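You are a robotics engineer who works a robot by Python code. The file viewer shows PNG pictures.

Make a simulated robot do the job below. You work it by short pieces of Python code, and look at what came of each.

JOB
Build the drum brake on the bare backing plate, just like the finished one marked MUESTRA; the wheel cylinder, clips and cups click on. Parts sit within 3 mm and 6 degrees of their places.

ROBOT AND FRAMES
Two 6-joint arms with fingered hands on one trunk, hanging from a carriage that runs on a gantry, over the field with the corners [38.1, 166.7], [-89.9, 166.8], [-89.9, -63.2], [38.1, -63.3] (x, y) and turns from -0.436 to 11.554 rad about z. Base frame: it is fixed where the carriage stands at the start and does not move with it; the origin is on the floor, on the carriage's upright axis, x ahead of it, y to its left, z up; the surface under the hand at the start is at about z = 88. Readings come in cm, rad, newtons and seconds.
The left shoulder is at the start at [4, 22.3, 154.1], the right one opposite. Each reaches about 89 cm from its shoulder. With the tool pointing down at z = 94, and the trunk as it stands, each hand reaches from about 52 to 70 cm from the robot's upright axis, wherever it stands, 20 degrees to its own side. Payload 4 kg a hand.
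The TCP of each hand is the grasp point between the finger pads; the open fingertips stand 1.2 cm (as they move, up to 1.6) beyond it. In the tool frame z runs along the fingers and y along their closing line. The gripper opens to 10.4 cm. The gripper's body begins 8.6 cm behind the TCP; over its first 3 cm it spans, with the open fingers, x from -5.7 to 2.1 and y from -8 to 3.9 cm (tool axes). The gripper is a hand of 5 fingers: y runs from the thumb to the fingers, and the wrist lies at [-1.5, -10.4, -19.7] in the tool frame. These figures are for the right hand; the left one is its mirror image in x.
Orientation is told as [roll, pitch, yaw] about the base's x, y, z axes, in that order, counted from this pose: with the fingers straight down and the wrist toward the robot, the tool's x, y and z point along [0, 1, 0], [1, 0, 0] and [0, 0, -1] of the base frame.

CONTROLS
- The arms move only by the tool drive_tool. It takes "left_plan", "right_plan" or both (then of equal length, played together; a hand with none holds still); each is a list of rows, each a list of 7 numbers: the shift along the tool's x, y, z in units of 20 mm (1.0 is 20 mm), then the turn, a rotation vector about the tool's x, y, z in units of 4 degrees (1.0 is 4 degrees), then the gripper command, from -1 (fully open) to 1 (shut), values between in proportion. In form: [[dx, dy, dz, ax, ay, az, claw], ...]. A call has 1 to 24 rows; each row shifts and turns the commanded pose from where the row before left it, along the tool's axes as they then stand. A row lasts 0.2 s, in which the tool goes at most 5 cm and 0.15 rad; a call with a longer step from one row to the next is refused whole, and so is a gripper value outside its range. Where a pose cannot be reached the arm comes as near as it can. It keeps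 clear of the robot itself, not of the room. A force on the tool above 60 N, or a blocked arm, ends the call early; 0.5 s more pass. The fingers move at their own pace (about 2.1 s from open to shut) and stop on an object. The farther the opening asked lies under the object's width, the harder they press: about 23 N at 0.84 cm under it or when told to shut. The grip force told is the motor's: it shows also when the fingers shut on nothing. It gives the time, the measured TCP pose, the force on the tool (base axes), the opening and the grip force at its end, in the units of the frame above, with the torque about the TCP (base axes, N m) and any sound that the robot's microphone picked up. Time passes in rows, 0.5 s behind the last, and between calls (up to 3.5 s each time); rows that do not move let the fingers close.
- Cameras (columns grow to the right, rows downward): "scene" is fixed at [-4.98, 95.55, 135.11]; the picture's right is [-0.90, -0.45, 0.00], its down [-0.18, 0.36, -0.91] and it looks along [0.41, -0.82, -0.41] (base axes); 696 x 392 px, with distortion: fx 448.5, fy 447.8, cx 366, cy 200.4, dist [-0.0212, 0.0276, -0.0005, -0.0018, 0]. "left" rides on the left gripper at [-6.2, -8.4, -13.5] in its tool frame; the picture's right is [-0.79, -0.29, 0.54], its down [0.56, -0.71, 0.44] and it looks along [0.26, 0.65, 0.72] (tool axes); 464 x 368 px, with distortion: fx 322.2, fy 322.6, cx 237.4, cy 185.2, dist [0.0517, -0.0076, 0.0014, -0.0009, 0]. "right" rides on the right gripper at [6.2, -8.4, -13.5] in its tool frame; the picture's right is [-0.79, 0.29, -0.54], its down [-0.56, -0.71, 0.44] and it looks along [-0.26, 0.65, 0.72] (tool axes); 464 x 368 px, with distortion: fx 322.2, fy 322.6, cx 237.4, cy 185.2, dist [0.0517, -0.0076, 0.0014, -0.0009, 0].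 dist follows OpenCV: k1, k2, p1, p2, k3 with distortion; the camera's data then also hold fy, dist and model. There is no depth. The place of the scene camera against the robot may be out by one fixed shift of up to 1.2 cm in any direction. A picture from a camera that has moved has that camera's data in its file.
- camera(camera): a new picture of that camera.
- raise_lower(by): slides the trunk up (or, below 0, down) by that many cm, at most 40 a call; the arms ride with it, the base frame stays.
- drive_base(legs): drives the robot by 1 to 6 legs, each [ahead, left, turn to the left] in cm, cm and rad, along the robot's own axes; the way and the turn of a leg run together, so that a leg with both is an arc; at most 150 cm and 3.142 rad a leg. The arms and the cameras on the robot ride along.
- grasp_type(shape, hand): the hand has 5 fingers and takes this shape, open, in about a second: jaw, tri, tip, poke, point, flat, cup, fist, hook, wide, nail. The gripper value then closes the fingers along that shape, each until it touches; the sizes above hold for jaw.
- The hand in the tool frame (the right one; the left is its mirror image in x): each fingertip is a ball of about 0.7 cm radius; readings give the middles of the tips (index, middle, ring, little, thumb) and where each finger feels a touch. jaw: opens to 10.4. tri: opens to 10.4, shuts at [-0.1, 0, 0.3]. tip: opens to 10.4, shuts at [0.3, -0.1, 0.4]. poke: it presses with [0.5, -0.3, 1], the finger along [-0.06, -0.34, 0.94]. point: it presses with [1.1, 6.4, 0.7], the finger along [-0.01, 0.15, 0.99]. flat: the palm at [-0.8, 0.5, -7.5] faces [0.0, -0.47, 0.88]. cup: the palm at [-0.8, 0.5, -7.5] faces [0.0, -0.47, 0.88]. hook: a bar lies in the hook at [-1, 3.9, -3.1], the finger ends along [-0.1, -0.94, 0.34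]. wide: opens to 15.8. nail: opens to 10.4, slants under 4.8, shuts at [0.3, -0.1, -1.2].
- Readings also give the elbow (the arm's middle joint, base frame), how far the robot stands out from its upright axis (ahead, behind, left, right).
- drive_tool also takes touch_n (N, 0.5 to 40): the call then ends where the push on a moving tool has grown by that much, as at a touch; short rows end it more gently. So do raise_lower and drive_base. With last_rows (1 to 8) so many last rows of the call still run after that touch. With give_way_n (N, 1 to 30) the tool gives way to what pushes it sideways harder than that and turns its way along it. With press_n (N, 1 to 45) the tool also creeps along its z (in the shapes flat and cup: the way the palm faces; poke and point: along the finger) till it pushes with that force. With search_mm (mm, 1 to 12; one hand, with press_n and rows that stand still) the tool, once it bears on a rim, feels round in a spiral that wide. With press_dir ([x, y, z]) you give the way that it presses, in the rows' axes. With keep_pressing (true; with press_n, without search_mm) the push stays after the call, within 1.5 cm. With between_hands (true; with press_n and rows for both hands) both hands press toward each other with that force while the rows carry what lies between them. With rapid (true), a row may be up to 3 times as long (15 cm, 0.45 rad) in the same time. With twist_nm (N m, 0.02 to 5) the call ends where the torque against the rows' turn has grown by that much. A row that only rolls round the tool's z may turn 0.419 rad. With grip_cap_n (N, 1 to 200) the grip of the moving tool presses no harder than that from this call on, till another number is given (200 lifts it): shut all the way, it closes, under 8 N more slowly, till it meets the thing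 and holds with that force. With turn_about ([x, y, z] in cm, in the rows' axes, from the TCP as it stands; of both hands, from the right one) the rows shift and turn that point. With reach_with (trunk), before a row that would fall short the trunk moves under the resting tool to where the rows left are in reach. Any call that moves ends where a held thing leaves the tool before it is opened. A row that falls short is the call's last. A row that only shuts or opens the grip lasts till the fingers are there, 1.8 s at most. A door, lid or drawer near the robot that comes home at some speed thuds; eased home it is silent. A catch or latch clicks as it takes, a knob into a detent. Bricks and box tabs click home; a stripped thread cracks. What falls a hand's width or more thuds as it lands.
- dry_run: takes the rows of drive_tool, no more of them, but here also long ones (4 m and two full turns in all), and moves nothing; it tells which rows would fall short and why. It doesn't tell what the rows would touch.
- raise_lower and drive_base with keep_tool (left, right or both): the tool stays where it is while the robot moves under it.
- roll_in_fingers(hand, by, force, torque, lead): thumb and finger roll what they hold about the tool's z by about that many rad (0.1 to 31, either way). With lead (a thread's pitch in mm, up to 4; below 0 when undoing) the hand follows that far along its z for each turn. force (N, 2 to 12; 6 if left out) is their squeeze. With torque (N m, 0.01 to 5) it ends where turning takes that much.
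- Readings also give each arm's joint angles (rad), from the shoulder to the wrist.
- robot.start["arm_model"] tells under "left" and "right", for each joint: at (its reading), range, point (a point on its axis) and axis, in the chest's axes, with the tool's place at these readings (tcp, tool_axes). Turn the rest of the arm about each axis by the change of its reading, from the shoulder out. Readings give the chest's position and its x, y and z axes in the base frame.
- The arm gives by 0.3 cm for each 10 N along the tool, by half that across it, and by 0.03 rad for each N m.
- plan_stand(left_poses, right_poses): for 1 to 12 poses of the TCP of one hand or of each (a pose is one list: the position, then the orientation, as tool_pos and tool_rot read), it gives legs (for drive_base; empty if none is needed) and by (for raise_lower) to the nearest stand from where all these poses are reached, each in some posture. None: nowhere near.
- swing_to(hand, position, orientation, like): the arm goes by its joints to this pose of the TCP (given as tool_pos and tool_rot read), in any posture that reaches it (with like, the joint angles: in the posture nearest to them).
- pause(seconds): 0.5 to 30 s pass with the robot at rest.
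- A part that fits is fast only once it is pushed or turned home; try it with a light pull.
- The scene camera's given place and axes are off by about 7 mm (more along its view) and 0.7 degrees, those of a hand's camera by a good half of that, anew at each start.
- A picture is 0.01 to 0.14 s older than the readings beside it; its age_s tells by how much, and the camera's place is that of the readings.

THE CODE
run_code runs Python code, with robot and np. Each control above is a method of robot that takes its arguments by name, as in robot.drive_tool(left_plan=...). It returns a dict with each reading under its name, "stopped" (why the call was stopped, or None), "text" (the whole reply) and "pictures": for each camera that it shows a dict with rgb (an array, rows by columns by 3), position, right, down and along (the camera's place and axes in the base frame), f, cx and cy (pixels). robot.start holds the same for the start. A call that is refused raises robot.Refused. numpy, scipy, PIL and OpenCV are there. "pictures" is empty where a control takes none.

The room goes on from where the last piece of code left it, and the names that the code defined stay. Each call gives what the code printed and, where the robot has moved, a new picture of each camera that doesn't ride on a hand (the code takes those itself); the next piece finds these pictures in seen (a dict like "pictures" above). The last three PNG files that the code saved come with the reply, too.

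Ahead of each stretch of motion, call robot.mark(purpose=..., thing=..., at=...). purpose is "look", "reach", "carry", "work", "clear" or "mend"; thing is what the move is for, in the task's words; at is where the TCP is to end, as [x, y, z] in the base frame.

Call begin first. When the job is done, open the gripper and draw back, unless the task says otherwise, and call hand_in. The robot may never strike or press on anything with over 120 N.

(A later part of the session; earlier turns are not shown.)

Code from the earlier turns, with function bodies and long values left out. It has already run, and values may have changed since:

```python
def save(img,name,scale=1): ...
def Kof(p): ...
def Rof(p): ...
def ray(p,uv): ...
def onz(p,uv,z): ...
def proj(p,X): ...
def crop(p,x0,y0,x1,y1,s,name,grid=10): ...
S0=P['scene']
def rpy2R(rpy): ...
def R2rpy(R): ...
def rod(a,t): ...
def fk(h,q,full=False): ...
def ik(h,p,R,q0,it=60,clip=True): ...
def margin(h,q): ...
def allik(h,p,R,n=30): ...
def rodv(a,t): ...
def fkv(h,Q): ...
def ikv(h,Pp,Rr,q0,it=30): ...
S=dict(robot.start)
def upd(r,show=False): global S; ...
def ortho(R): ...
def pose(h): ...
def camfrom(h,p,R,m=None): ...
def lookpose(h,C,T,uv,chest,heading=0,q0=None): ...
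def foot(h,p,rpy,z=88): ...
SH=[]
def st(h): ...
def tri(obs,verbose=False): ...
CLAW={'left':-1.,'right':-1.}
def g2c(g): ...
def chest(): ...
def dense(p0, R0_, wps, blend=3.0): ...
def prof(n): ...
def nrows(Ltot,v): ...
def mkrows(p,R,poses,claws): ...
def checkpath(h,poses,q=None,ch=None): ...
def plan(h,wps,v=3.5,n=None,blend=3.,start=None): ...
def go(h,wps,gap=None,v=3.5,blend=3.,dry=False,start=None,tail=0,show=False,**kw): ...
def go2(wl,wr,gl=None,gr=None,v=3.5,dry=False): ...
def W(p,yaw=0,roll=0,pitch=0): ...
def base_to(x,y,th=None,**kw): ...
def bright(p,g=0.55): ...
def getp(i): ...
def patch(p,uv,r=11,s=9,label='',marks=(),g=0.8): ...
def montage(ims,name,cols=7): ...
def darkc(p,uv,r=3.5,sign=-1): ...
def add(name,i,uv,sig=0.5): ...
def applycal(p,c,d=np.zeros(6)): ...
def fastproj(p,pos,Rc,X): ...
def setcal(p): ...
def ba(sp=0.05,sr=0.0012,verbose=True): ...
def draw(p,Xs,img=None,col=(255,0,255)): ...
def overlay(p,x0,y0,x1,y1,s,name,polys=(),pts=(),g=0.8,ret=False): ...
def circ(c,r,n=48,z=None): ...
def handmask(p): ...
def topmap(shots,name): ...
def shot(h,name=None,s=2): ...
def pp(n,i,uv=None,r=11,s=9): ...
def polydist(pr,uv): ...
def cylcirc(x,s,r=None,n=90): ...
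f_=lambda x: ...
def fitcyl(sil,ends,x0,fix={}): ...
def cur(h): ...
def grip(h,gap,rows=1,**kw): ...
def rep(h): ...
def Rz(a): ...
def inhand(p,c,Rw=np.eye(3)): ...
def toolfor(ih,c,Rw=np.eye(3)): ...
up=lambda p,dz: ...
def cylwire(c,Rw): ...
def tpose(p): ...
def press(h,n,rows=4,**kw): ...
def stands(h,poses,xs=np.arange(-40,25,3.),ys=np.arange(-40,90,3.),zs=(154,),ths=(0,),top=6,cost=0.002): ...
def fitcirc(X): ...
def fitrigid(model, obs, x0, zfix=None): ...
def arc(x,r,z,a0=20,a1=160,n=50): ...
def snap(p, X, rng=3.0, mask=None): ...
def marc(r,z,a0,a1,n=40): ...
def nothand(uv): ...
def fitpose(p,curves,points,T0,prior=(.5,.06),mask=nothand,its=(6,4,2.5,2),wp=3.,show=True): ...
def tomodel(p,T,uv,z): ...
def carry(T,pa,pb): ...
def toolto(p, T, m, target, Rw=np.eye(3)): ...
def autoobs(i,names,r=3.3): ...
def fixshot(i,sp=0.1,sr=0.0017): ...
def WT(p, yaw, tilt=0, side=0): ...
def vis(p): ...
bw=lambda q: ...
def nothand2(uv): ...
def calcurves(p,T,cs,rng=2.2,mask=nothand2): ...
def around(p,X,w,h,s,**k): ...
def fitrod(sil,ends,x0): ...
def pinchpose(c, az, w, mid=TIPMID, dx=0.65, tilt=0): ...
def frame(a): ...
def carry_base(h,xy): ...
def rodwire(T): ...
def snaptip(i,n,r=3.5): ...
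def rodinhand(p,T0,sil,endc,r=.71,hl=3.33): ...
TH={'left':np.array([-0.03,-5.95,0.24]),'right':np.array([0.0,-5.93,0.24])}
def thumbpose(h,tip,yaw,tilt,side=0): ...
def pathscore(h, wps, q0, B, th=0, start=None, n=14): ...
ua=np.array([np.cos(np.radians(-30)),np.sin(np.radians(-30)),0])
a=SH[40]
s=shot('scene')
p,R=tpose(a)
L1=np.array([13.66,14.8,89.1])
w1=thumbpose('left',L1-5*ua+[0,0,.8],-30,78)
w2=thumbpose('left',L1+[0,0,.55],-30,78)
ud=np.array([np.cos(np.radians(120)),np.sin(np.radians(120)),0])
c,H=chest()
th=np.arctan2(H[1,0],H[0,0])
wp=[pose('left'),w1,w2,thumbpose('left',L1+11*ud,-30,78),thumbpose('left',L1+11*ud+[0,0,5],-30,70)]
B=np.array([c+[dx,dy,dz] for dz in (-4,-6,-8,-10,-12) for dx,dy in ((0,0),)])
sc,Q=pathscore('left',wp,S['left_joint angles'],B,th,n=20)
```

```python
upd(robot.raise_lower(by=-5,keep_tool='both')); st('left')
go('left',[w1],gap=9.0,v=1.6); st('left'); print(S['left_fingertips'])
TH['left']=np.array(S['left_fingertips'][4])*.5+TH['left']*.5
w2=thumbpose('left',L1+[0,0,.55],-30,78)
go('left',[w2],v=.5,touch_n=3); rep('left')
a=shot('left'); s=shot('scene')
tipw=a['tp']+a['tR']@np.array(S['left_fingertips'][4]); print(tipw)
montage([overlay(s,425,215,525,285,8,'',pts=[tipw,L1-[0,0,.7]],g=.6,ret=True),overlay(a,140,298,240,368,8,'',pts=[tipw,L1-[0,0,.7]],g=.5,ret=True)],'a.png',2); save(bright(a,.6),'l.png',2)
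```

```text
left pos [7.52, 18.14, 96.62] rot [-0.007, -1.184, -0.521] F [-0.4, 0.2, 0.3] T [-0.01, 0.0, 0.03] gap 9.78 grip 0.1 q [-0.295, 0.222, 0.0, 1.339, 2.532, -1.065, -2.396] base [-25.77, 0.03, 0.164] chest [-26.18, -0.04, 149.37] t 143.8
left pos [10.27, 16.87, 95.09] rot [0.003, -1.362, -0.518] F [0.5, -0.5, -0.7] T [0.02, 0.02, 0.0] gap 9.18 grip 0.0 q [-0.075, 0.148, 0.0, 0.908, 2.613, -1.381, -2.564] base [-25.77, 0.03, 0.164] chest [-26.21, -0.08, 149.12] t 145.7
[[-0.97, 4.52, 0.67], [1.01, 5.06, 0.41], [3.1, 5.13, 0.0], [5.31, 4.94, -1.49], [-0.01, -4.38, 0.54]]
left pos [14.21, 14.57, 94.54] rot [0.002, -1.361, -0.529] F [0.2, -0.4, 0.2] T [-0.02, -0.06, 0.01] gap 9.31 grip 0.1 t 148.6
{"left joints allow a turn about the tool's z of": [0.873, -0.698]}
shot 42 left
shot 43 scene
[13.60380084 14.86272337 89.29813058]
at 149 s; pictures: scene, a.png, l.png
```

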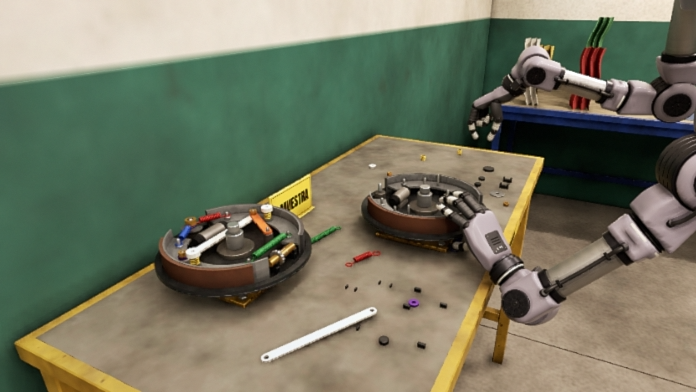

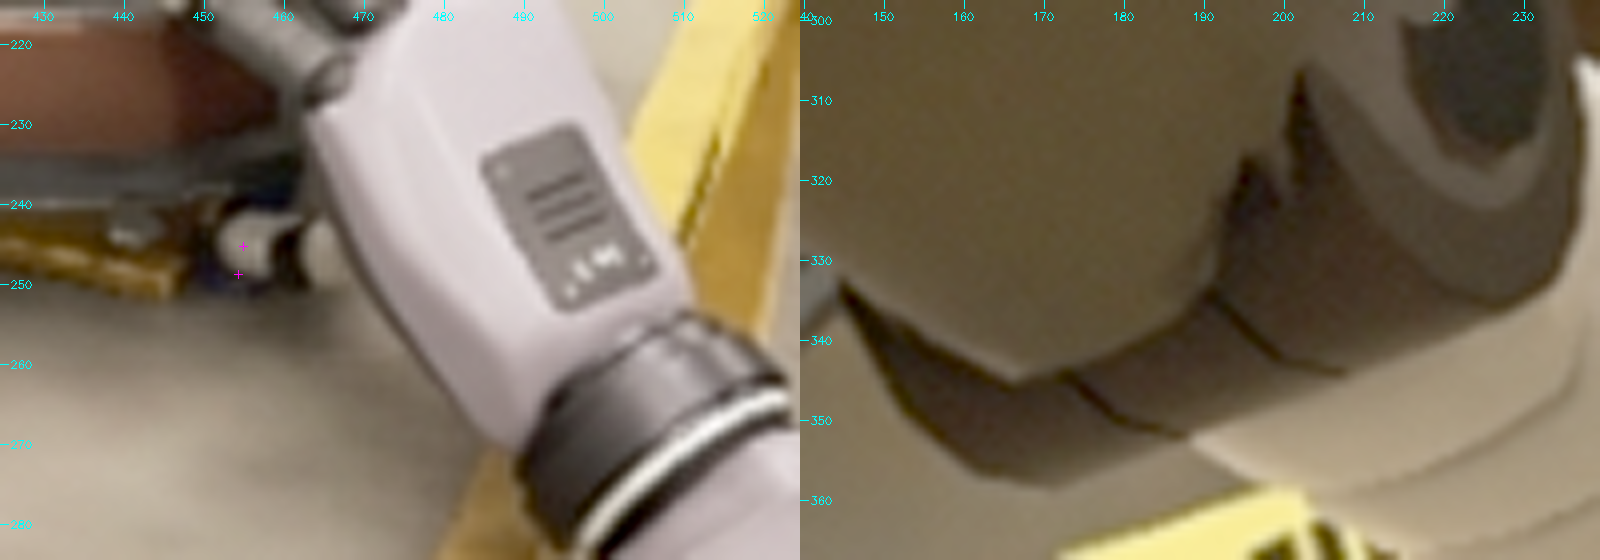

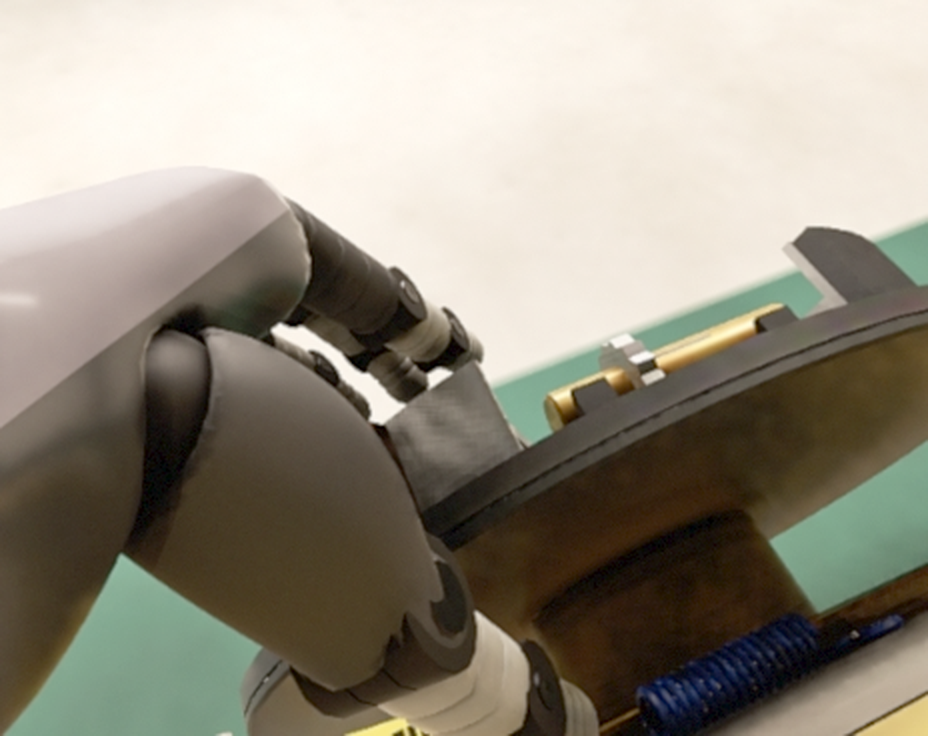

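```python
robot.mark(purpose='work',thing='blue spring, drawn out from under the plate',at=(pose('left')[0]+11*ud).tolist())
def drag(h,wps,n,v=0.9,lead=5,**kw):
    p,R=pose(h); ps=[(p,R)]*lead+plan(h,wps,v,start=(p,R),blend=2); ck=checkpath(h,ps); assert ck['err']<3e-3,ck
    rows=mkrows(p,R,ps,[CLAW[h]]*len(ps)); assert len(rows)<=24,len(rows)
    r=upd(robot.drive_tool(**{h+'_plan':rows},press_n=n,press_dir=(R.T@[0,0,-1.]).tolist(),**kw)); rep(h); return r
p,R=pose('left')
drag('left',[(p+4*ud,R)],2.5)
a=shot('left'); s=shot('scene')
tipw=a['tp']+a['tR']@np.array(S['left_fingertips'][4]); print(tipw)
overlay(s,425,215,525,285,10,'a.png',pts=[tipw],g=.6); save(bright(a,.6),'l.png',2)
```

```text
left pos [12.38, 18.01, 94.12] rot [-0.001, -1.363, -0.525] F [1.0, -0.9, 5.1] T [-0.09, 0.01, 0.0] gap 9.46 grip 0.0 t 151.5
{'left_touch': [None, None, None, None, [-0.38, -5.82, 1.01]], "left joints allow a turn about the tool's z of": [0.873, -0.524]}
shot 44 left
shot 45 scene
[11.6349444  18.30618353 89.05728633]
at 151 s; pictures: scene, a.png, l.png
```

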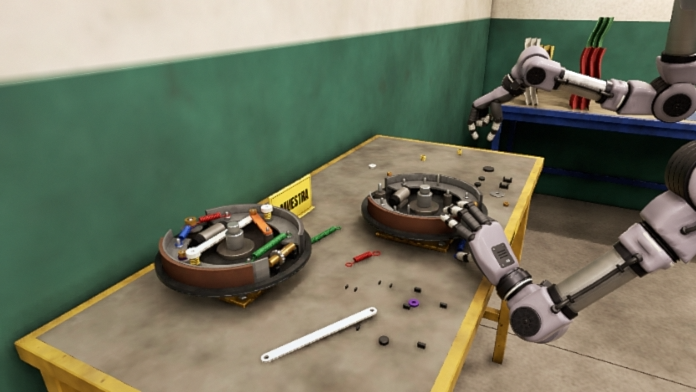

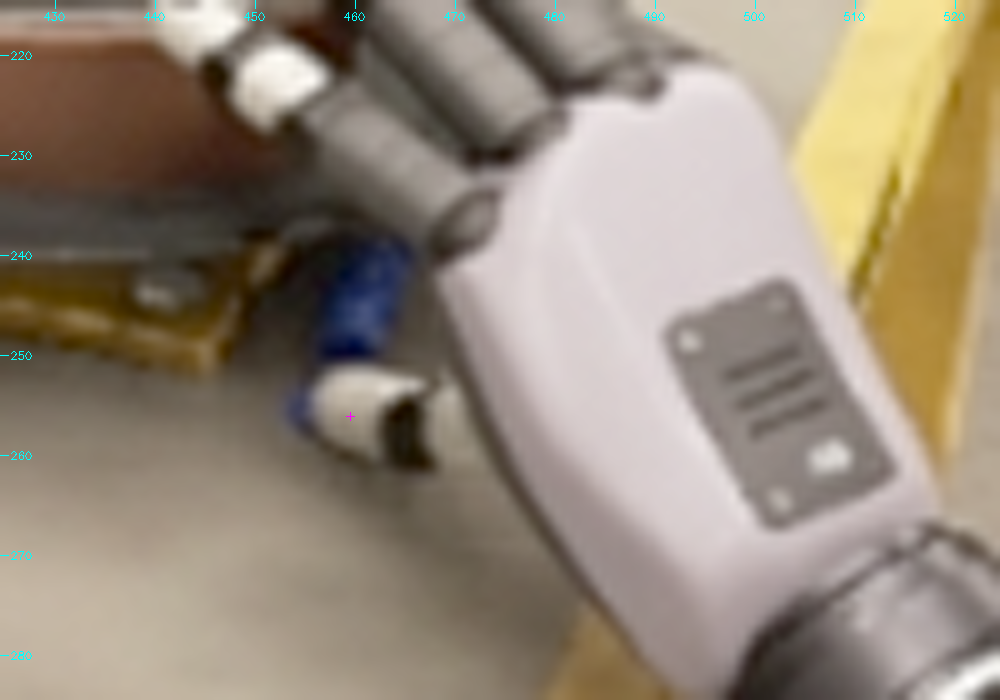

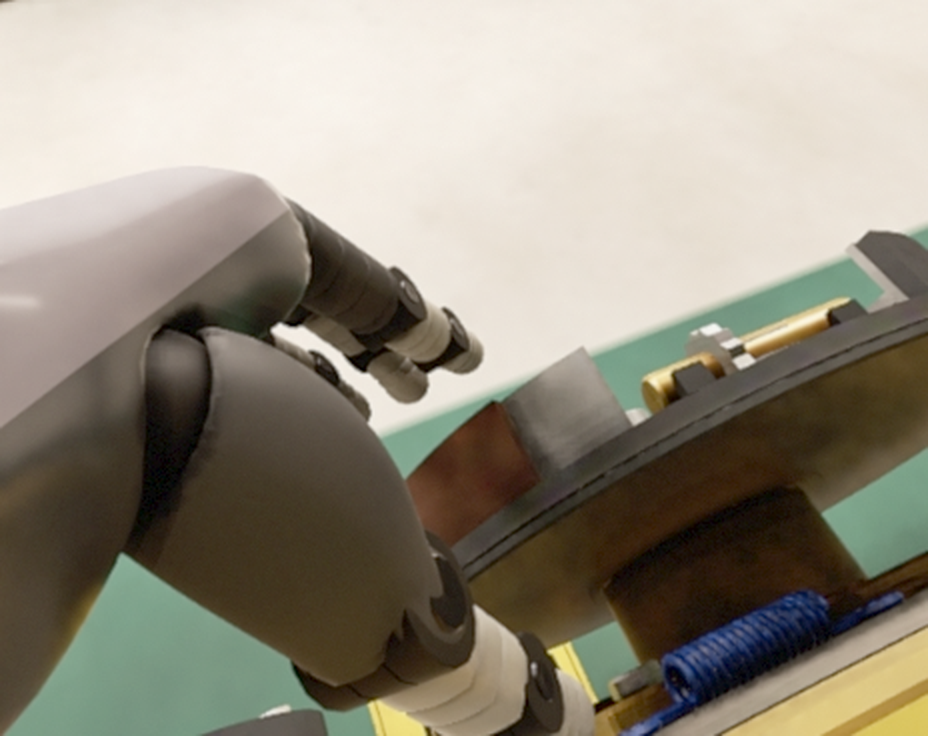

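```python
p,R=pose('left'); ud2=np.array([np.cos(np.radians(98)),np.sin(np.radians(98)),0])
drag('left',[(p+8*ud2,R)],2.5,lead=0)
a=shot('left'); s=shot('scene')
tipw=a['tp']+a['tR']@np.array(S['left_fingertips'][4]); print(tipw)
overlay(s,415,225,515,295,10,'a.png',pts=[tipw],g=.6); save(bright(a,.6),'l.png',2)
```

```text
left pos [11.03, 26.0, 94.19] rot [0.0, -1.361, -0.527] F [0.0, 0.2, 1.3] T [0.01, 0.01, 0.0] gap 9.37 grip 0.1 t 154.4
{'left_touch': [None, None, None, None, [-0.41, -5.95, 1.07]], "left joints allow a turn about the tool's z of": [0.698, -0.349]}
shot 46 left
shot 47 scene
[10.37611398 26.34136793 88.91840407]
at 154 s; pictures: scene, a.png, l.png
```

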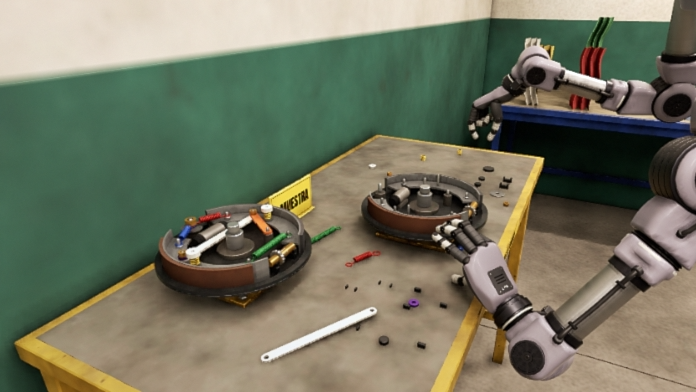

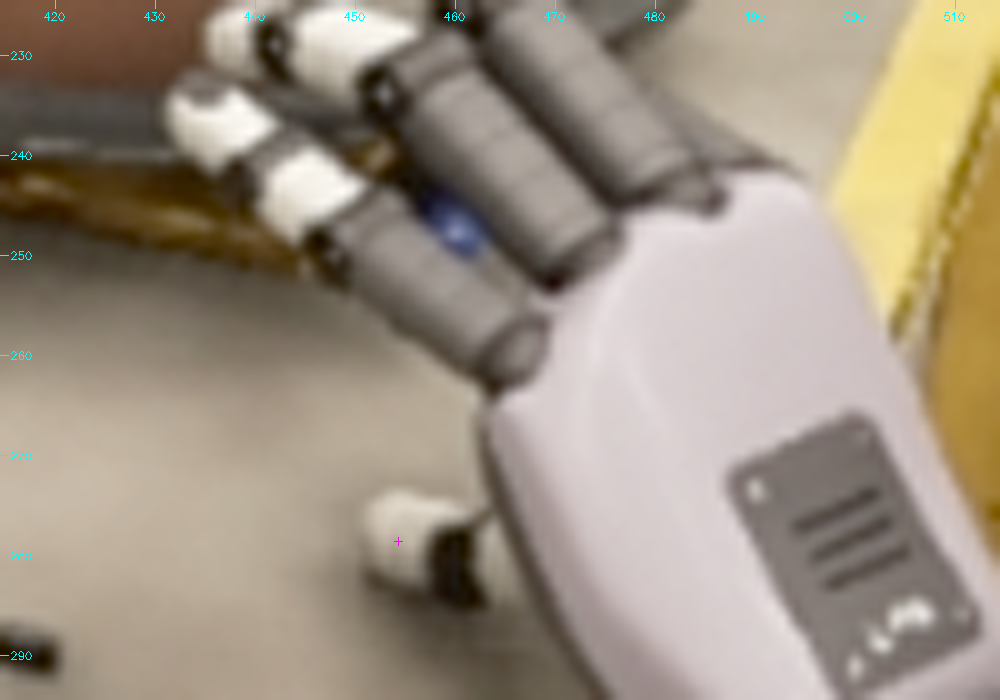

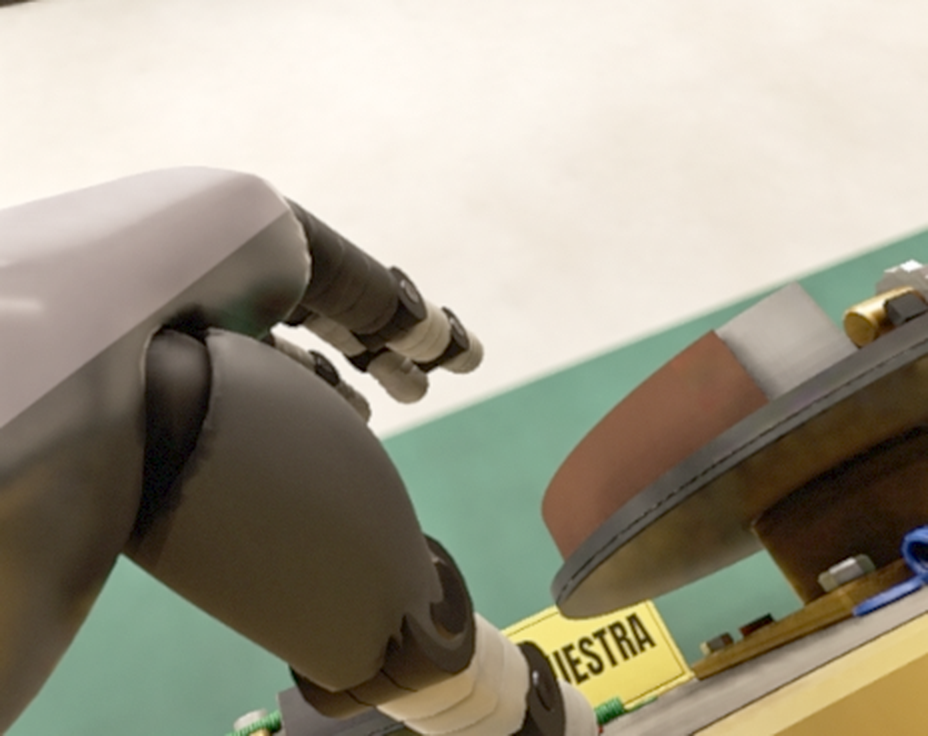

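```python
crop(bright(SH[46],.5),335,245,464,350,10,'a.png')
crop(bright(SH[44],.5),290,280,464,368,8,'b.png')
print(onz(SH[45],(456,255.5),88.4),onz(SH[45],(459.7,247),88.75))
for i in (44,46):
    p=SH[i]; print(p['tp']+p['tR']@[-0.4,-5.9,1.04])
```

```text
[12.60254789 17.27905924 88.4       ] [12.72552797 14.16610354 88.75      ]
[11.82748151 17.80167428 88.19143423]
[10.61501442 25.74199936 88.18472574]
at 154 s; pictures: a.png, b.png
```

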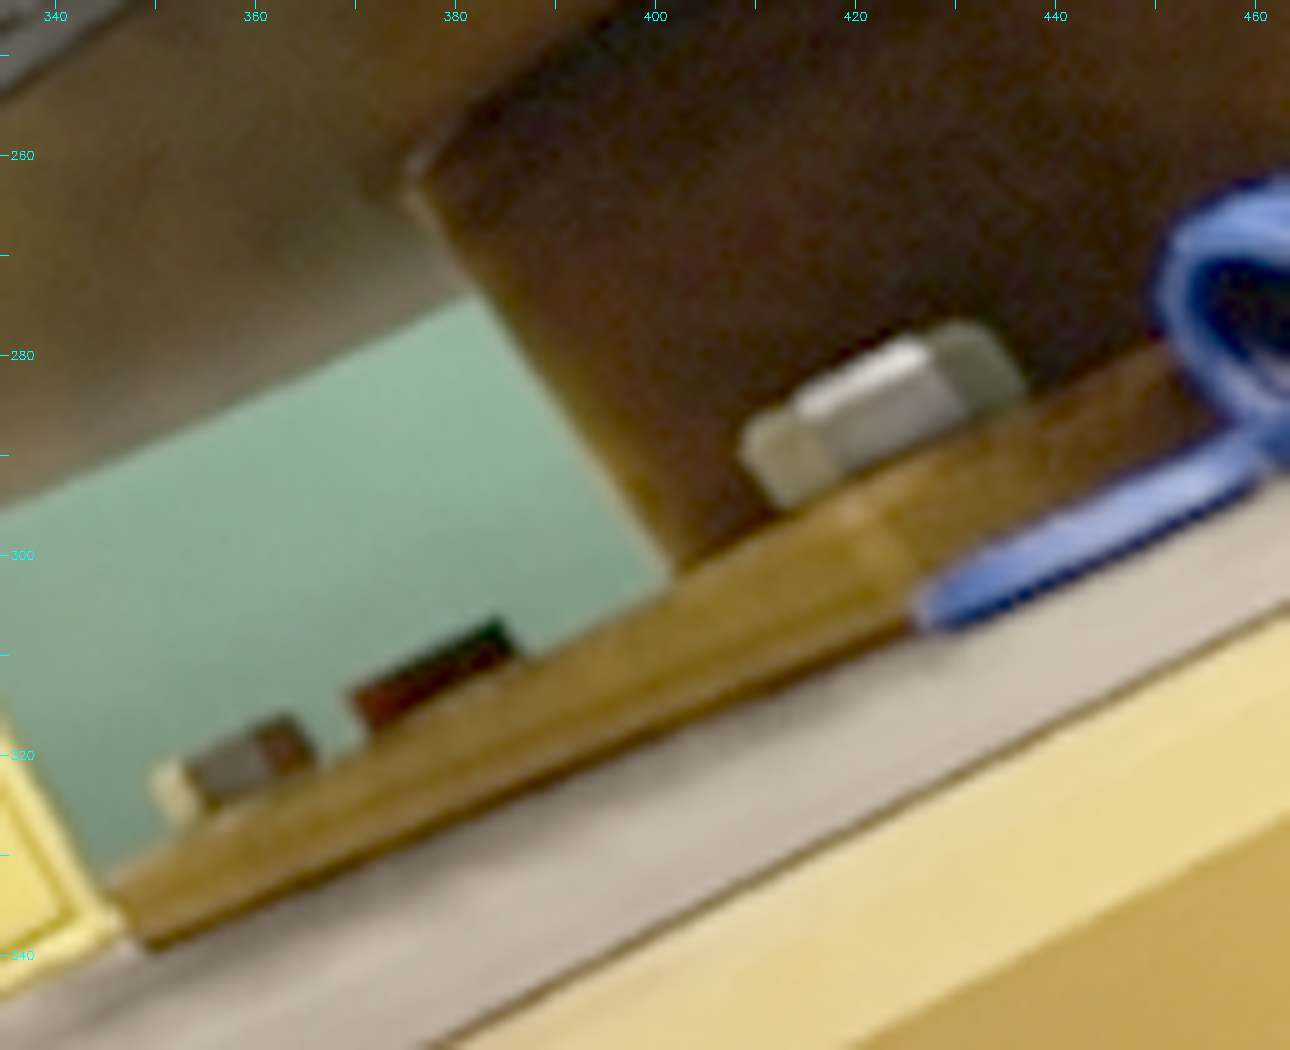

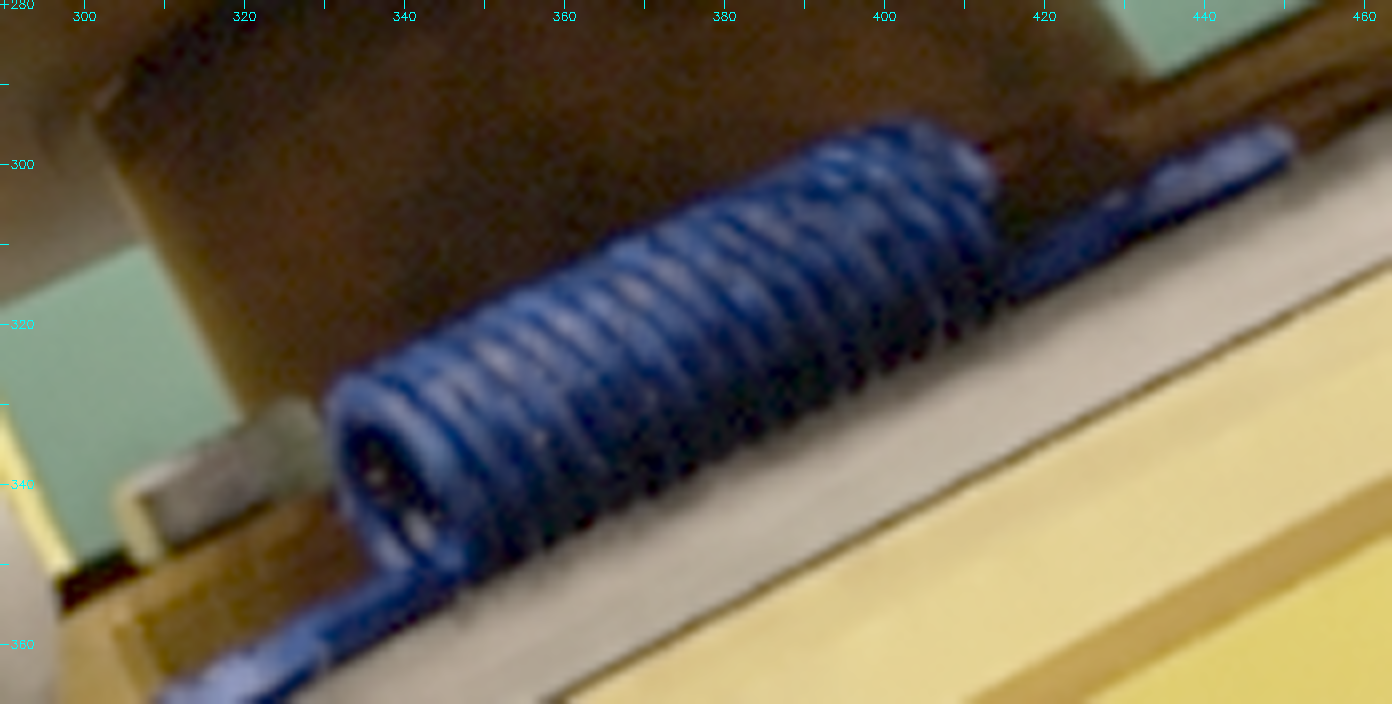

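```python
def tippose(tipT,tip,yaw,tilt,side=0):
    R=WT([0,0,0],np.radians(yaw),np.radians(tilt),np.radians(side))[1]; return np.array(tip,float)-R@np.array(tipT),R
ft=np.array([1,10.6,-1.9])
for n,uv,i in [('leverNear',(377,312),46)]:
    d=ray(SH[i],uv)[0]; print(SH[i]['position'].round(1),d.round(3),np.degrees(np.arctan2(d[1],d[0])))
print(onz(SH[40],[(289,350),(307,327.5),(299,330),(297,345),(285,352)],89.2).round(1))
c,H=chest(); th=np.arctan2(H[1,0],H[0,0])
wp=[tippose(ft,(11,26,97),-70,25),tippose(ft,(12.8,14,90),-78,18),tippose(ft,(11,23,90),-78,18),tippose(ft,(22,26,91),-88,18),tippose(ft,(23,15,90),-88,18),tippose(ft,(22,30,89.4),-88,18)]
print([w[0].round(1) for w in wp])
B=np.array([c+[dx,dy,dz] for dz in (0,) for dx in range(-8,13,4) for dy in range(-12,13,4)])
sc,Q=pathscore('left',wp,[0,.4,0,1.6,1.2,-1.2,-1.2],B,th,n=24)
for i in list(np.argsort(-sc)[:3])+[int(np.argmin(np.linalg.norm(B-c,axis=1)))]: print(B[i].round(1),sc[i].round(2),Q[i].round(2))
print(go('left',[(up(pose('left')[0],3),pose('left')[1]),tippose(ft,(13,25,98),-72,25)],dry=True))
```

```text
[-4.8 28.1 88.7] [ 0.918 -0.396  0.01 ] -23.3152890891684
[[24.3 15.9 89.2]
 [30.9 11.9 89.2]
 [32.7 12.5 89.2]
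 [24.3 15.  89.2]
 [24.6 16.2 89.2]]
[array([ 7. , 33.9, 90.8]), array([ 9.8, 23.1, 84.9]), array([ 8. , 32.1, 84.9]), array([20.7, 35.5, 85.9]), array([21.7, 24.5, 84.9]), array([20.7, 39.5, 84.3])]
[-14.2   7.9 149.1] 0.38 [ 0.4   0.26  0.    0.71  1.14 -1.58 -2.11]
[-14.2  11.9 149.1] 0.34 [ 0.31  0.2   0.    0.9   1.12 -1.57 -2.01]
[-18.2  11.9 149.1] 0.11 [ 0.57  0.17  0.    0.46  1.07 -1.5  -2.17]
[-2.620e+01 -1.000e-01  1.491e+02] -1.0 [ 0.69  0.24  0.    0.42  1.01 -1.66 -2.19]
DRY 14 {'margin': 0.17, 'err': 0.0, 'dq': 0.2, 'q': array([ 0.13,  0.43,  0.  ,  1.25,  1.52, -1.48, -1.71])}
{'margin': 0.17, 'err': 0.0, 'dq': 0.2, 'q': array([ 0.13,  0.43,  0.  ,  1.25,  1.52, -1.48, -1.71])}
at 154 s; pictures: none, as the robot has not moved
```

```python
robot.mark(purpose='mend',thing='blue spring, still at the plate rim',at=[9.8,23.1,85])
go('left',[(up(pose('left')[0],3),pose('left')[1]),tippose(ft,(10,24,101),-72,25)],v=3); st('left')
r=upd(robot.grasp_type(shape='flat',hand='left')); CLAW['left']=-1
print(S['left_fingertips']); st('left')
a=shot('left','l.png',2); s=shot('scene')
p,R=tpose(a); print([(p+R@np.array(t)).round(1) for t in S['left_fingertips']])
overlay(s,380,140,620,330,5.5,'a.png',pts=[p+R@np.array(t) for t in S['left_fingertips']])
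```

```text
left pos [6.33, 32.0, 94.79] rot [0.001, -0.437, -1.259] F [0.1, -0.5, -0.2] T [0.01, 0.0, 0.02] gap 9.25 grip 0.0 q [-0.023, 0.503, 0.0, 1.503, 1.593, -1.431, -1.592] base [-25.77, 0.03, 0.164] chest [-26.21, -0.08, 149.12] t 158.0
[[-1.55, 9.49, -2.33], [0.99, 10.37, -1.69], [3.53, 9.23, -1.88], [5.85, 7.09, -3.08], [-4.78, 5.15, -4.5]]
left pos [6.31, 32.01, 94.79] rot [0.001, -0.437, -1.259] F [-0.5, -0.1, 0.0] T [-0.01, -0.03, 0.0] gap 9.6 grip 0.1 q [-0.024, 0.504, 0.0, 1.504, 1.595, -1.431, -1.592] base [-25.77, 0.03, 0.164] chest [-26.21, -0.08, 149.12] t 158.9
shot 48 left
shot 49 scene
[array([  7.1,  24.2, 101. ]), array([  9.9,  24. , 100.8]), array([ 12. ,  25.8, 100.4]), array([ 13.4,  28.8, 100.6]), array([  2.6,  27.8, 101.1])]
at 159 s; pictures: scene, l.png, a.png
```

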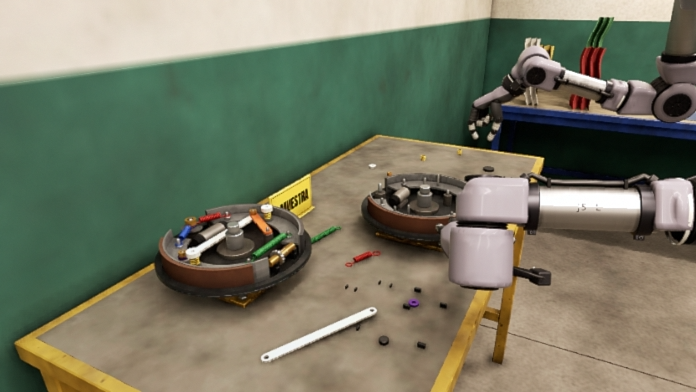

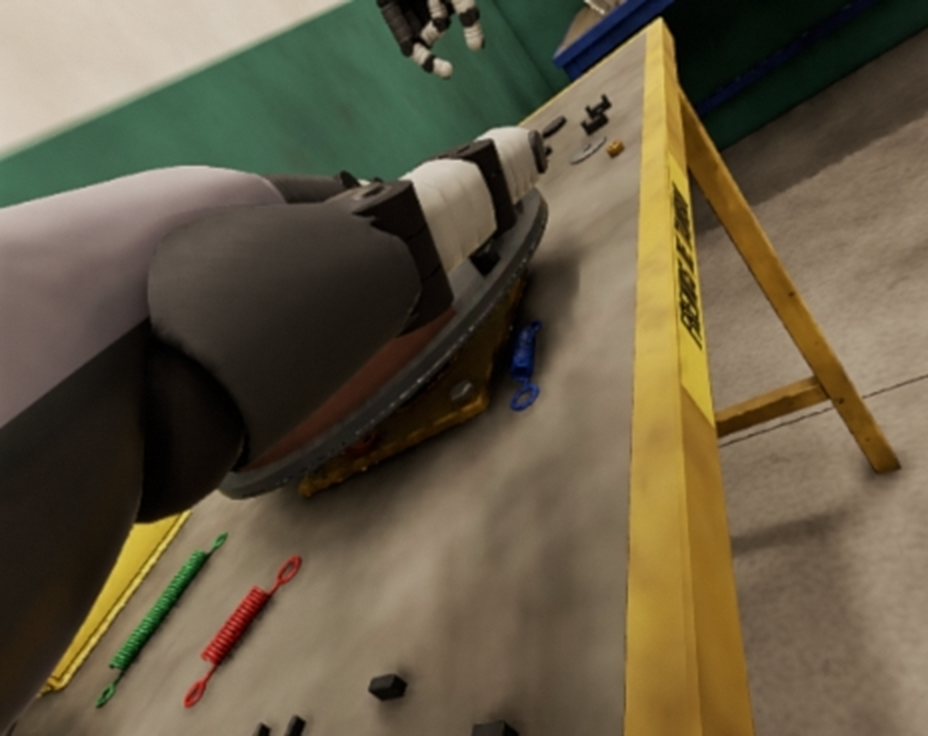

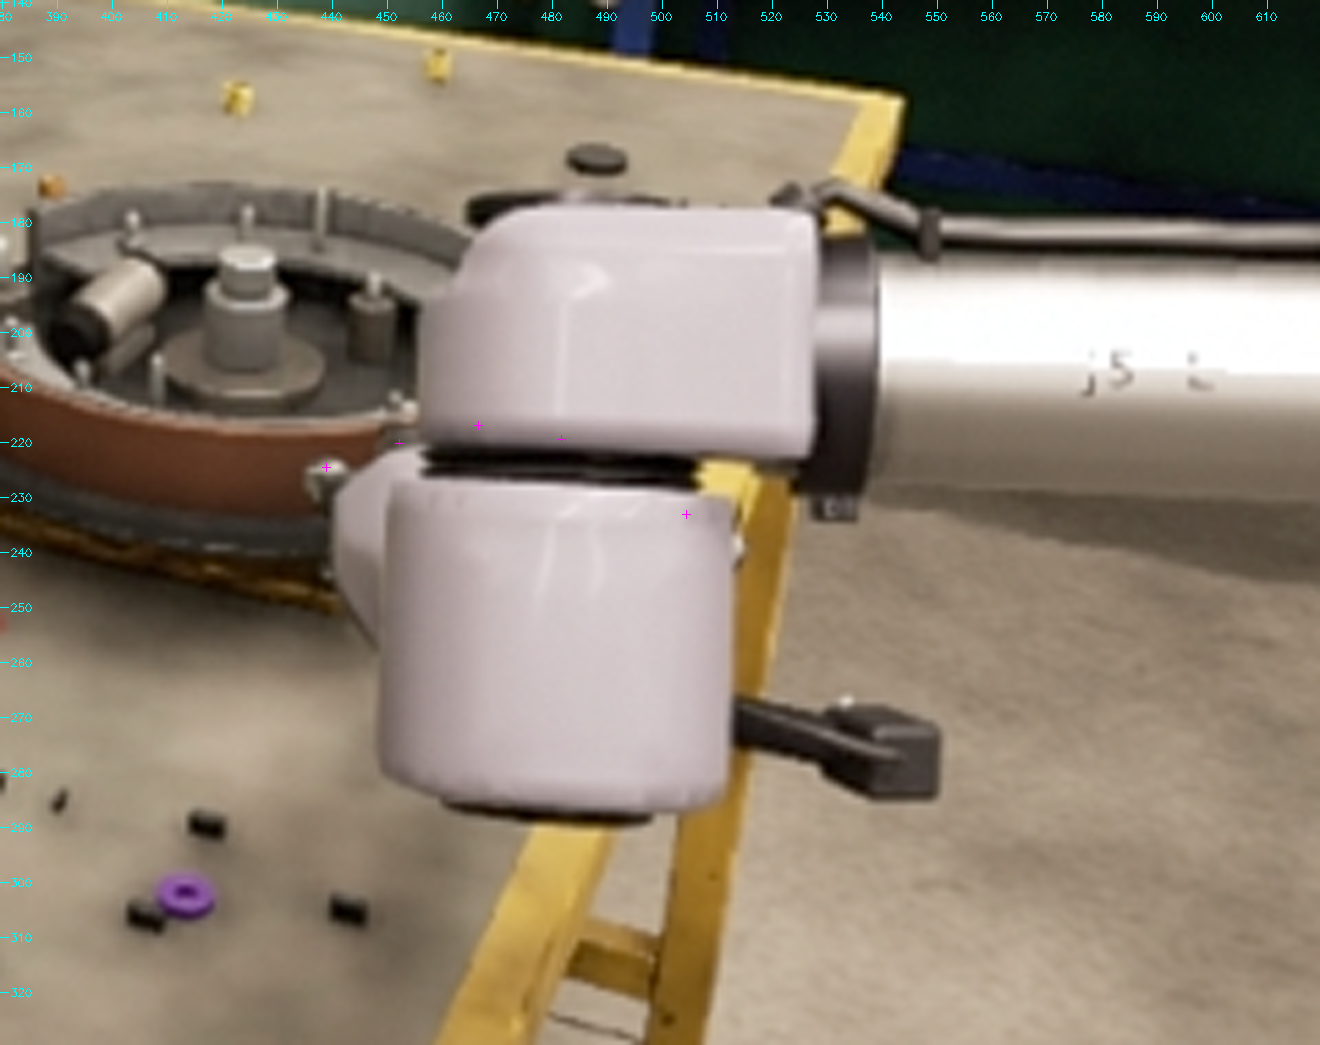

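```python
crop(bright(SH[48],.45),140,140,290,260,9,'a.png')
montage([pp('rloop1',48),pp('gloop1',48),pp('gloop2',48),pp('rloop2',48,(144.5,285)),pp('clipS2',48),pp('oval',48),pp('rloop2',9,(288.5,16)),pp('rloop2','S',(375.7,252.7))],'b.png',8)
```

```text
at 159 s; pictures: a.png, b.png
```

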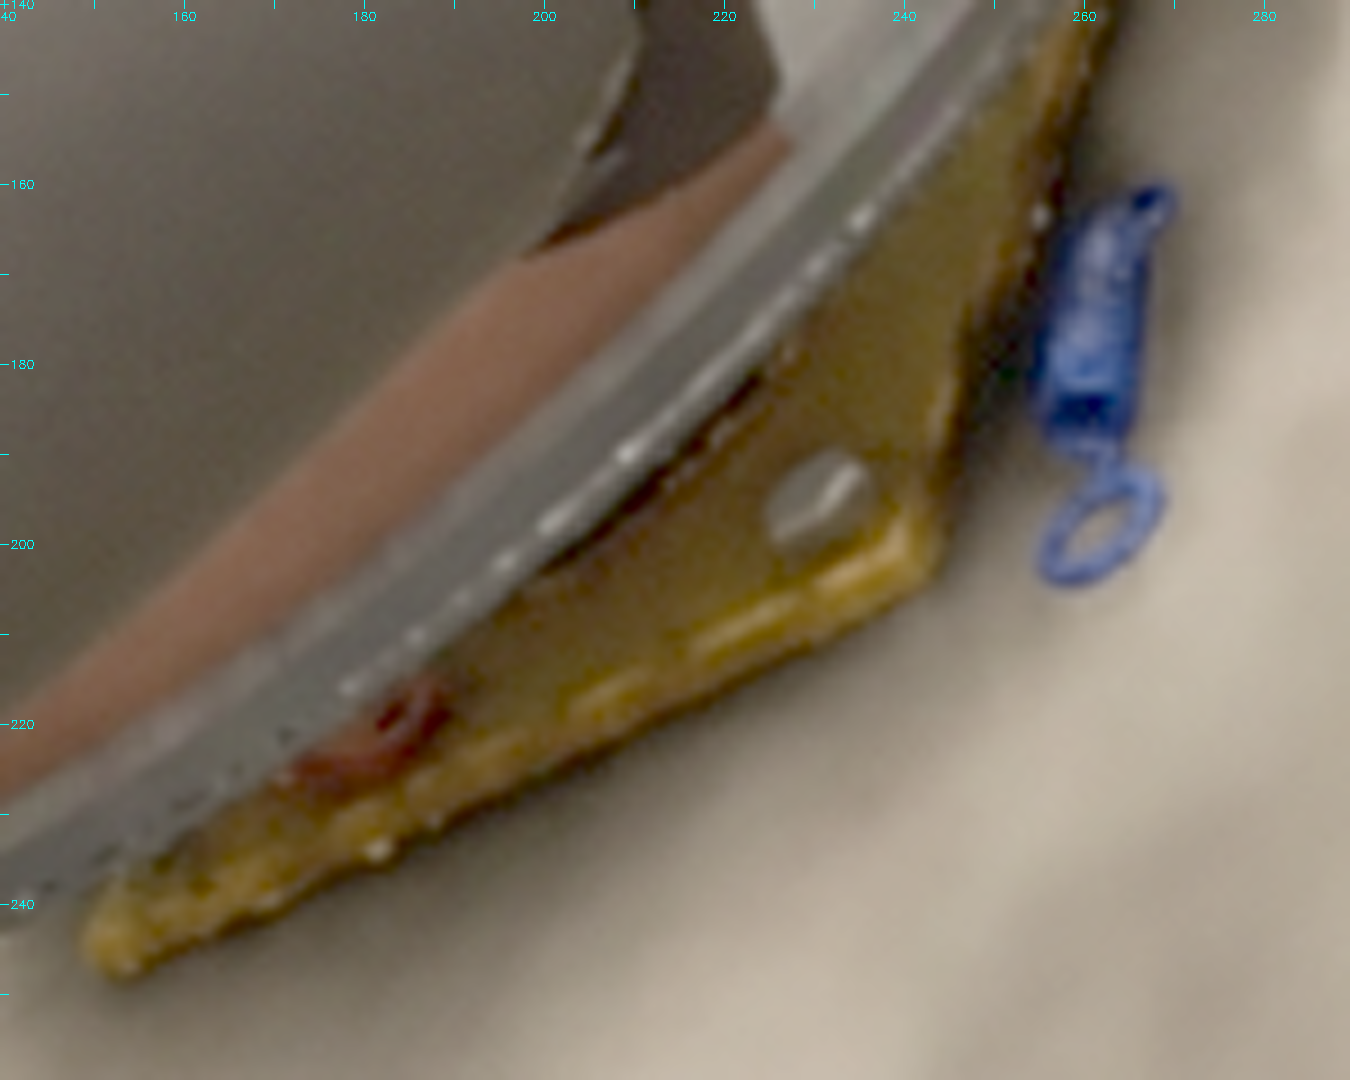

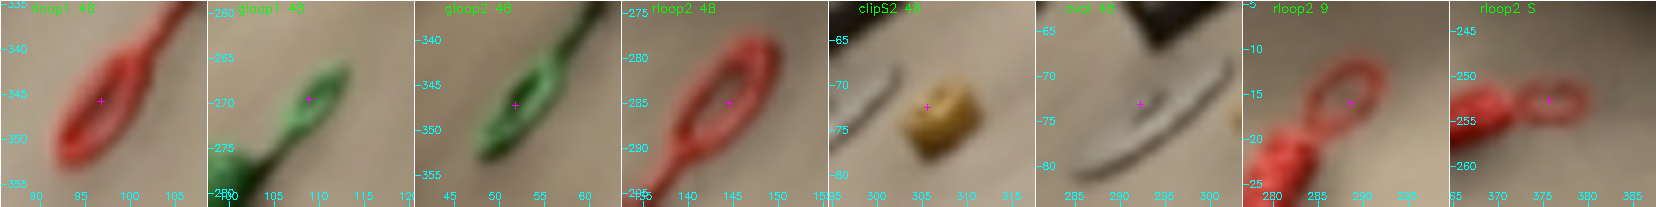

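```python
for n,i,uv,sg in [('rloop1',48,(97.3,346.8),.5),('gloop1',48,(109.8,269.6),.5),('gloop2',48,(52.6,347.8),.5),('rloop2',48,(144.3,284.4),.5),('clipS2',48,(306.3,72.6),.6),('oval',48,(293.2,73),.6),('rloop2',9,(288,15.2),.5),('rloop2','S',(376,252.7),.5),
  ('footA',48,(240,199.5),1),('footA','S',(445,249.8),.6),('footB',48,(151.5,243),1),('footB','S',(376.8,233.2),.6),('boltA',48,(230.3,193.5),.8),('boltA',40,(315,351.5),1),('boltA',46,(421.5,282.3),1)]: add(n,i,uv,sg)
ba(sp=0.1,sr=0.0017,verbose=['rl','foot','bolt','washer','purple'])
a=SH[48]
bl=onz(a,[(261.8,198),(267,162.7)],88.35); print('blue loops',bl.round(2),np.linalg.norm(bl[0]-bl[1]))
print('coil',onz(a,[(260,185),(262.5,167)],88.75).round(2))
print('lever hole',onz(a,(184.5,218.7),89.25).round(2),tri([(a,np.array((184.5,218.7))),(SH[40],np.array((290,348.5))),(SH[46],np.array((376,310.5)))]))
print(onz(SH[40],[(307,327.5),(299,330),(297,345),(285,352)],89.25).round(1))
```

```text
cost 44.5 n 257
left [0.08 0.28 0.24] [0.17 0.01 0.14] +- [0.11 0.12 0.09] [0.12 0.12 0.09]
right [ 0.02  0.05 -0.34] [0.06 0.24 0.27] +- [0.08 0.07 0.09] [0.07 0.07 0.06]
scene [ 0.37 -0.34 -0.99] [-0.19  0.25 -0.06] +- [0.17 0.22 0.16] [0.11 0.1  0.12]
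washer [ 31.78 -25.45  88.28] +- [0.04 0.04 0.12] {1: [0.0, -0.0], 3: [0.1, -0.1], 4: [0.1, -0.1], 6: [-0.4, -0.3], 'S': [0.1, -0.4], 10: [-0.0, 0.1], 11: [-0.0, 0.1], 12: [-0.1, 0.1], 29: [0.1, 0.0], 30: [0.1, 0.2], 31: [0.1, -0.1], 33: [-0.0, -0.2], 34: [-0.0, -0.1]}
rloop1 [30.77 29.85 88.19] +- [0.07 0.07 0.13] {5: [-0.2, 0.1], 'S': [0.1, 0.4], 9: [0.0, -0.0], 48: [0.0, -0.3]}
purple [14.9 35.8 88.4] +- [0.05 0.07 0.13] {8: [-0.0, -0.1], 9: [-0.3, -0.1], 'S': [0.1, 0.3], 16: [-0.1, 0.3], 21: [-0.0, -0.1], 23: [0.1, -0.3], 24: [-0.1, -0.1]}
rloop2 [27.75 23.42 88.18] +- [0.12 0.13 0.15] {48: [0.0, 0.1], 9: [-0.0, -0.1], 'S': [-0.0, 0.0]}
footA [15.19 16.39 88.57] +- [0.23 0.45 0.28] {48: [0.2, 0.6], 'S': [0.1, -0.4]}
footB [30.95 16.15 88.5 ] +- [0.25 0.3  0.22] {48: [0.1, 0.2], 'S': [0.0, -0.1]}
boltA [16.28 15.44 89.29] +- [0.16 0.11 0.11] {48: [0.3, 0.5], 40: [0.0, -0.5], 46: [-0.0, -0.0]}
{46: ([0.0, 0.0, 0.01], [-0.0, -0.0, 0.0]), 48: ([0.04, 0.03, -0.01], [0.01, -0.03, 0.02]), 5: ([-0.03, 0.02, 0.01], [0.01, 0.01, -0.03]), 6: ([-0.04, -0.08, 0.03], [-0.01, -0.01, 0.03]), 8: ([-0.16, 0.01, -0.09], [0.03, 0.03, -0.07]), 9: ([-0.04, -0.05, -0.09], [-0.01, 0.04, 0.01])}
blue loops [[12.16 17.6  88.35]
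 [12.7  10.6  88.35]] 7.011821779768149
coil [[12.47 15.64 88.75]
 [12.83 11.93 88.75]]
lever hole [23.94 15.6  89.25] (array([23.94848883, 15.71173657, 89.17066839]), array([ 0.0798662 ,  1.05401403,  0.15547067,  0.06458659,  0.10124971,
       -0.70176409]))
[[29.4 12.2 89.2]
 [31.2 12.7 89.2]
 [23.  15.2 89.2]
 [23.3 16.4 89.2]]
at 159 s; pictures: none, as the robot has not moved
```

```python
ft=np.array([0.99,10.37,-1.69])
def flatpose(h,tip,yaw,alpha,roll,tipT):
    # alpha: slope of the fingers; roll>0 lifts the little finger's side
    R=WT([0,0,0],np.radians(yaw),np.radians(28-alpha))[1]; f=np.array([np.cos(np.radians(yaw)),np.sin(np.radians(yaw)),0])
    R=rod(f,np.radians(roll)*(1 if h=='left' else -1))@R
    return np.array(tip,float)-R@tipT,R
def tipsat(h,pr): return [(pr[0]+pr[1]@np.array(t)).round(2).tolist() for t in S[h+'_fingertips']]
print(tipsat('left',flatpose('left',(12.5,14.3,89.8),-86,8,5,ft)))
wp=[flatpose('left',(13,27,96),-80,8,5,ft),flatpose('left',(12.5,14.3,89.8),-86,8,5,ft),flatpose('left',(11,23.2,89.8),-86,8,5,ft),flatpose('left',(24,27,91),-90,8,5,ft),flatpose('left',(25.3,15,89.8),-90,8,5,ft),flatpose('left',(20.3,28.6,89.2),-90,8,5,ft)]
c,H=chest(); th=np.arctan2(H[1,0],H[0,0])
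for t_ in (th,0):
  B=np.array([c+[dx,dy,dz] for dz in (0,) for dx in range(0,25,3) for dy in range(0,28,3)])
  sc,Q=pathscore('left',wp,[0,.4,0,1.3,1.3,-1.4,-1.7],B,t_,n=24)
  for i in list(np.argsort(-sc)[:4]): print(round(t_,2),B[i].round(1),sc[i].round(2),Q[i].round(2))
```

```text
[[9.88, 15.16, 89.88], [12.5, 14.3, 89.8], [14.96, 15.61, 89.81], [17.07, 18.19, 90.41], [6.28, 19.75, 90.15]]
0.17 [ -2.2   8.9 149.1] 0.44 [-0.12  0.35  0.    1.34  1.34 -1.55 -2.06]
0.17 [ -2.2   5.9 149.1] 0.43 [-0.08  0.41  0.    1.26  1.39 -1.56 -2.11]
0.17 [ -5.2   8.9 149.1] 0.42 [-0.03  0.32  0.    1.26  1.31 -1.57 -2.06]
0.17 [ -8.2   8.9 149.1] 0.41 [ 0.07  0.3   0.    1.16  1.27 -1.58 -2.07]
0 [ -8.2   5.9 149.1] 0.54 [-0.08  0.49  0.    1.19  1.54 -1.46 -2.1 ]
0 [-11.2   8.9 149.1] 0.53 [-0.02  0.42  0.    1.18  1.45 -1.46 -2.05]
0 [ -8.2   8.9 149.1] 0.53 [-0.12  0.45  0.    1.27  1.49 -1.43 -2.04]
0 [-14.2   8.9 149.1] 0.51 [ 0.09  0.4   0.    1.07  1.41 -1.49 -2.07]
at 159 s; pictures: none, as the robot has not moved
```

```python
base_to(-14,8,0.0); st('left'); print(S['left_fingertips'])
ft=np.array(S['left_fingertips'][1])
pre=flatpose('left',(11.7,24.5,90.4),-86,8,5,ft); tg=flatpose('left',(12.48,14.2,90.25),-86,8,5,ft)
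go('left',[flatpose('left',(14,27.5,94),-85,6,4,ft),pre],v=2.8); rep('left')
a=shot('left','l0.png',2)
go('left',[tg],v=.5,touch_n=3,start=pre); rep('left')
a=shot('left'); s=shot('scene')
p,R=tpose(a); tw=[p+R@np.array(t) for t in S['left_fingertips']]; print(np.round(tw,2))
overlay(a,140,20,400,230,5,'l.png',pts=tw+[np.array([12.48,14.2,89.1])],g=.5)
```

```text
left pos [23.27, 34.38, 94.66] rot [0.002, -0.438, -1.424] F [-0.8, 0.4, 0.9] T [-0.02, 0.01, 0.04] gap 9.6 grip 0.0 q [-0.024, 0.503, 0.0, 1.504, 1.595, -1.431, -1.593] base [-14.02, 8.13, 0.002] chest [-14.07, 8.0, 149.15] t 160.8
[[-1.57, 9.59, -2.37], [1.01, 10.52, -1.91], [3.49, 9.78, -2.42], [5.84, 7.24, -3.33], [-4.04, 5.8, -4.66]]
left pos [10.63, 33.74, 85.0] rot [0.092, -0.348, -1.532] F [-0.1, 0.3, -1.1] T [0.01, -0.07, 0.0] gap 9.6 grip 0.1 t 163.1
{"left joints allow a turn about the tool's z of": [1.396, -4.538]}
shot 50 left
STOPPED: stopped in row 22 (left hand): the force on the tool changed by as much as was asked; the commanded pose now lies on the row's line, as far along as the tool got
left pos [11.13, 25.07, 84.77] rot [0.089, -0.346, -1.531] F [-1.7, 1.4, -3.8] T [0.05, 0.07, 0.02] gap 9.6 grip 0.1 t 167.9
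{'left_touch': [None, None, [3.64, 7.8, -5.16], None, None], "left joints allow a turn about the tool's z of": [1.396, -1.571], 'stopped in row 22 (left hand)': "the force on the tool changed by as much as was asked; the commanded pose now lies on the row's line, as far along as the tool got"}
shot 51 left
shot 52 scene
[[ 9.67 16.58 90.13]
 [12.32 15.73 90.24]
 [14.72 16.89 90.43]
 [16.85 19.62 90.86]
 [ 6.84 20.74 90.78]]
at 168 s; pictures: scene, l0.png, l.png
```

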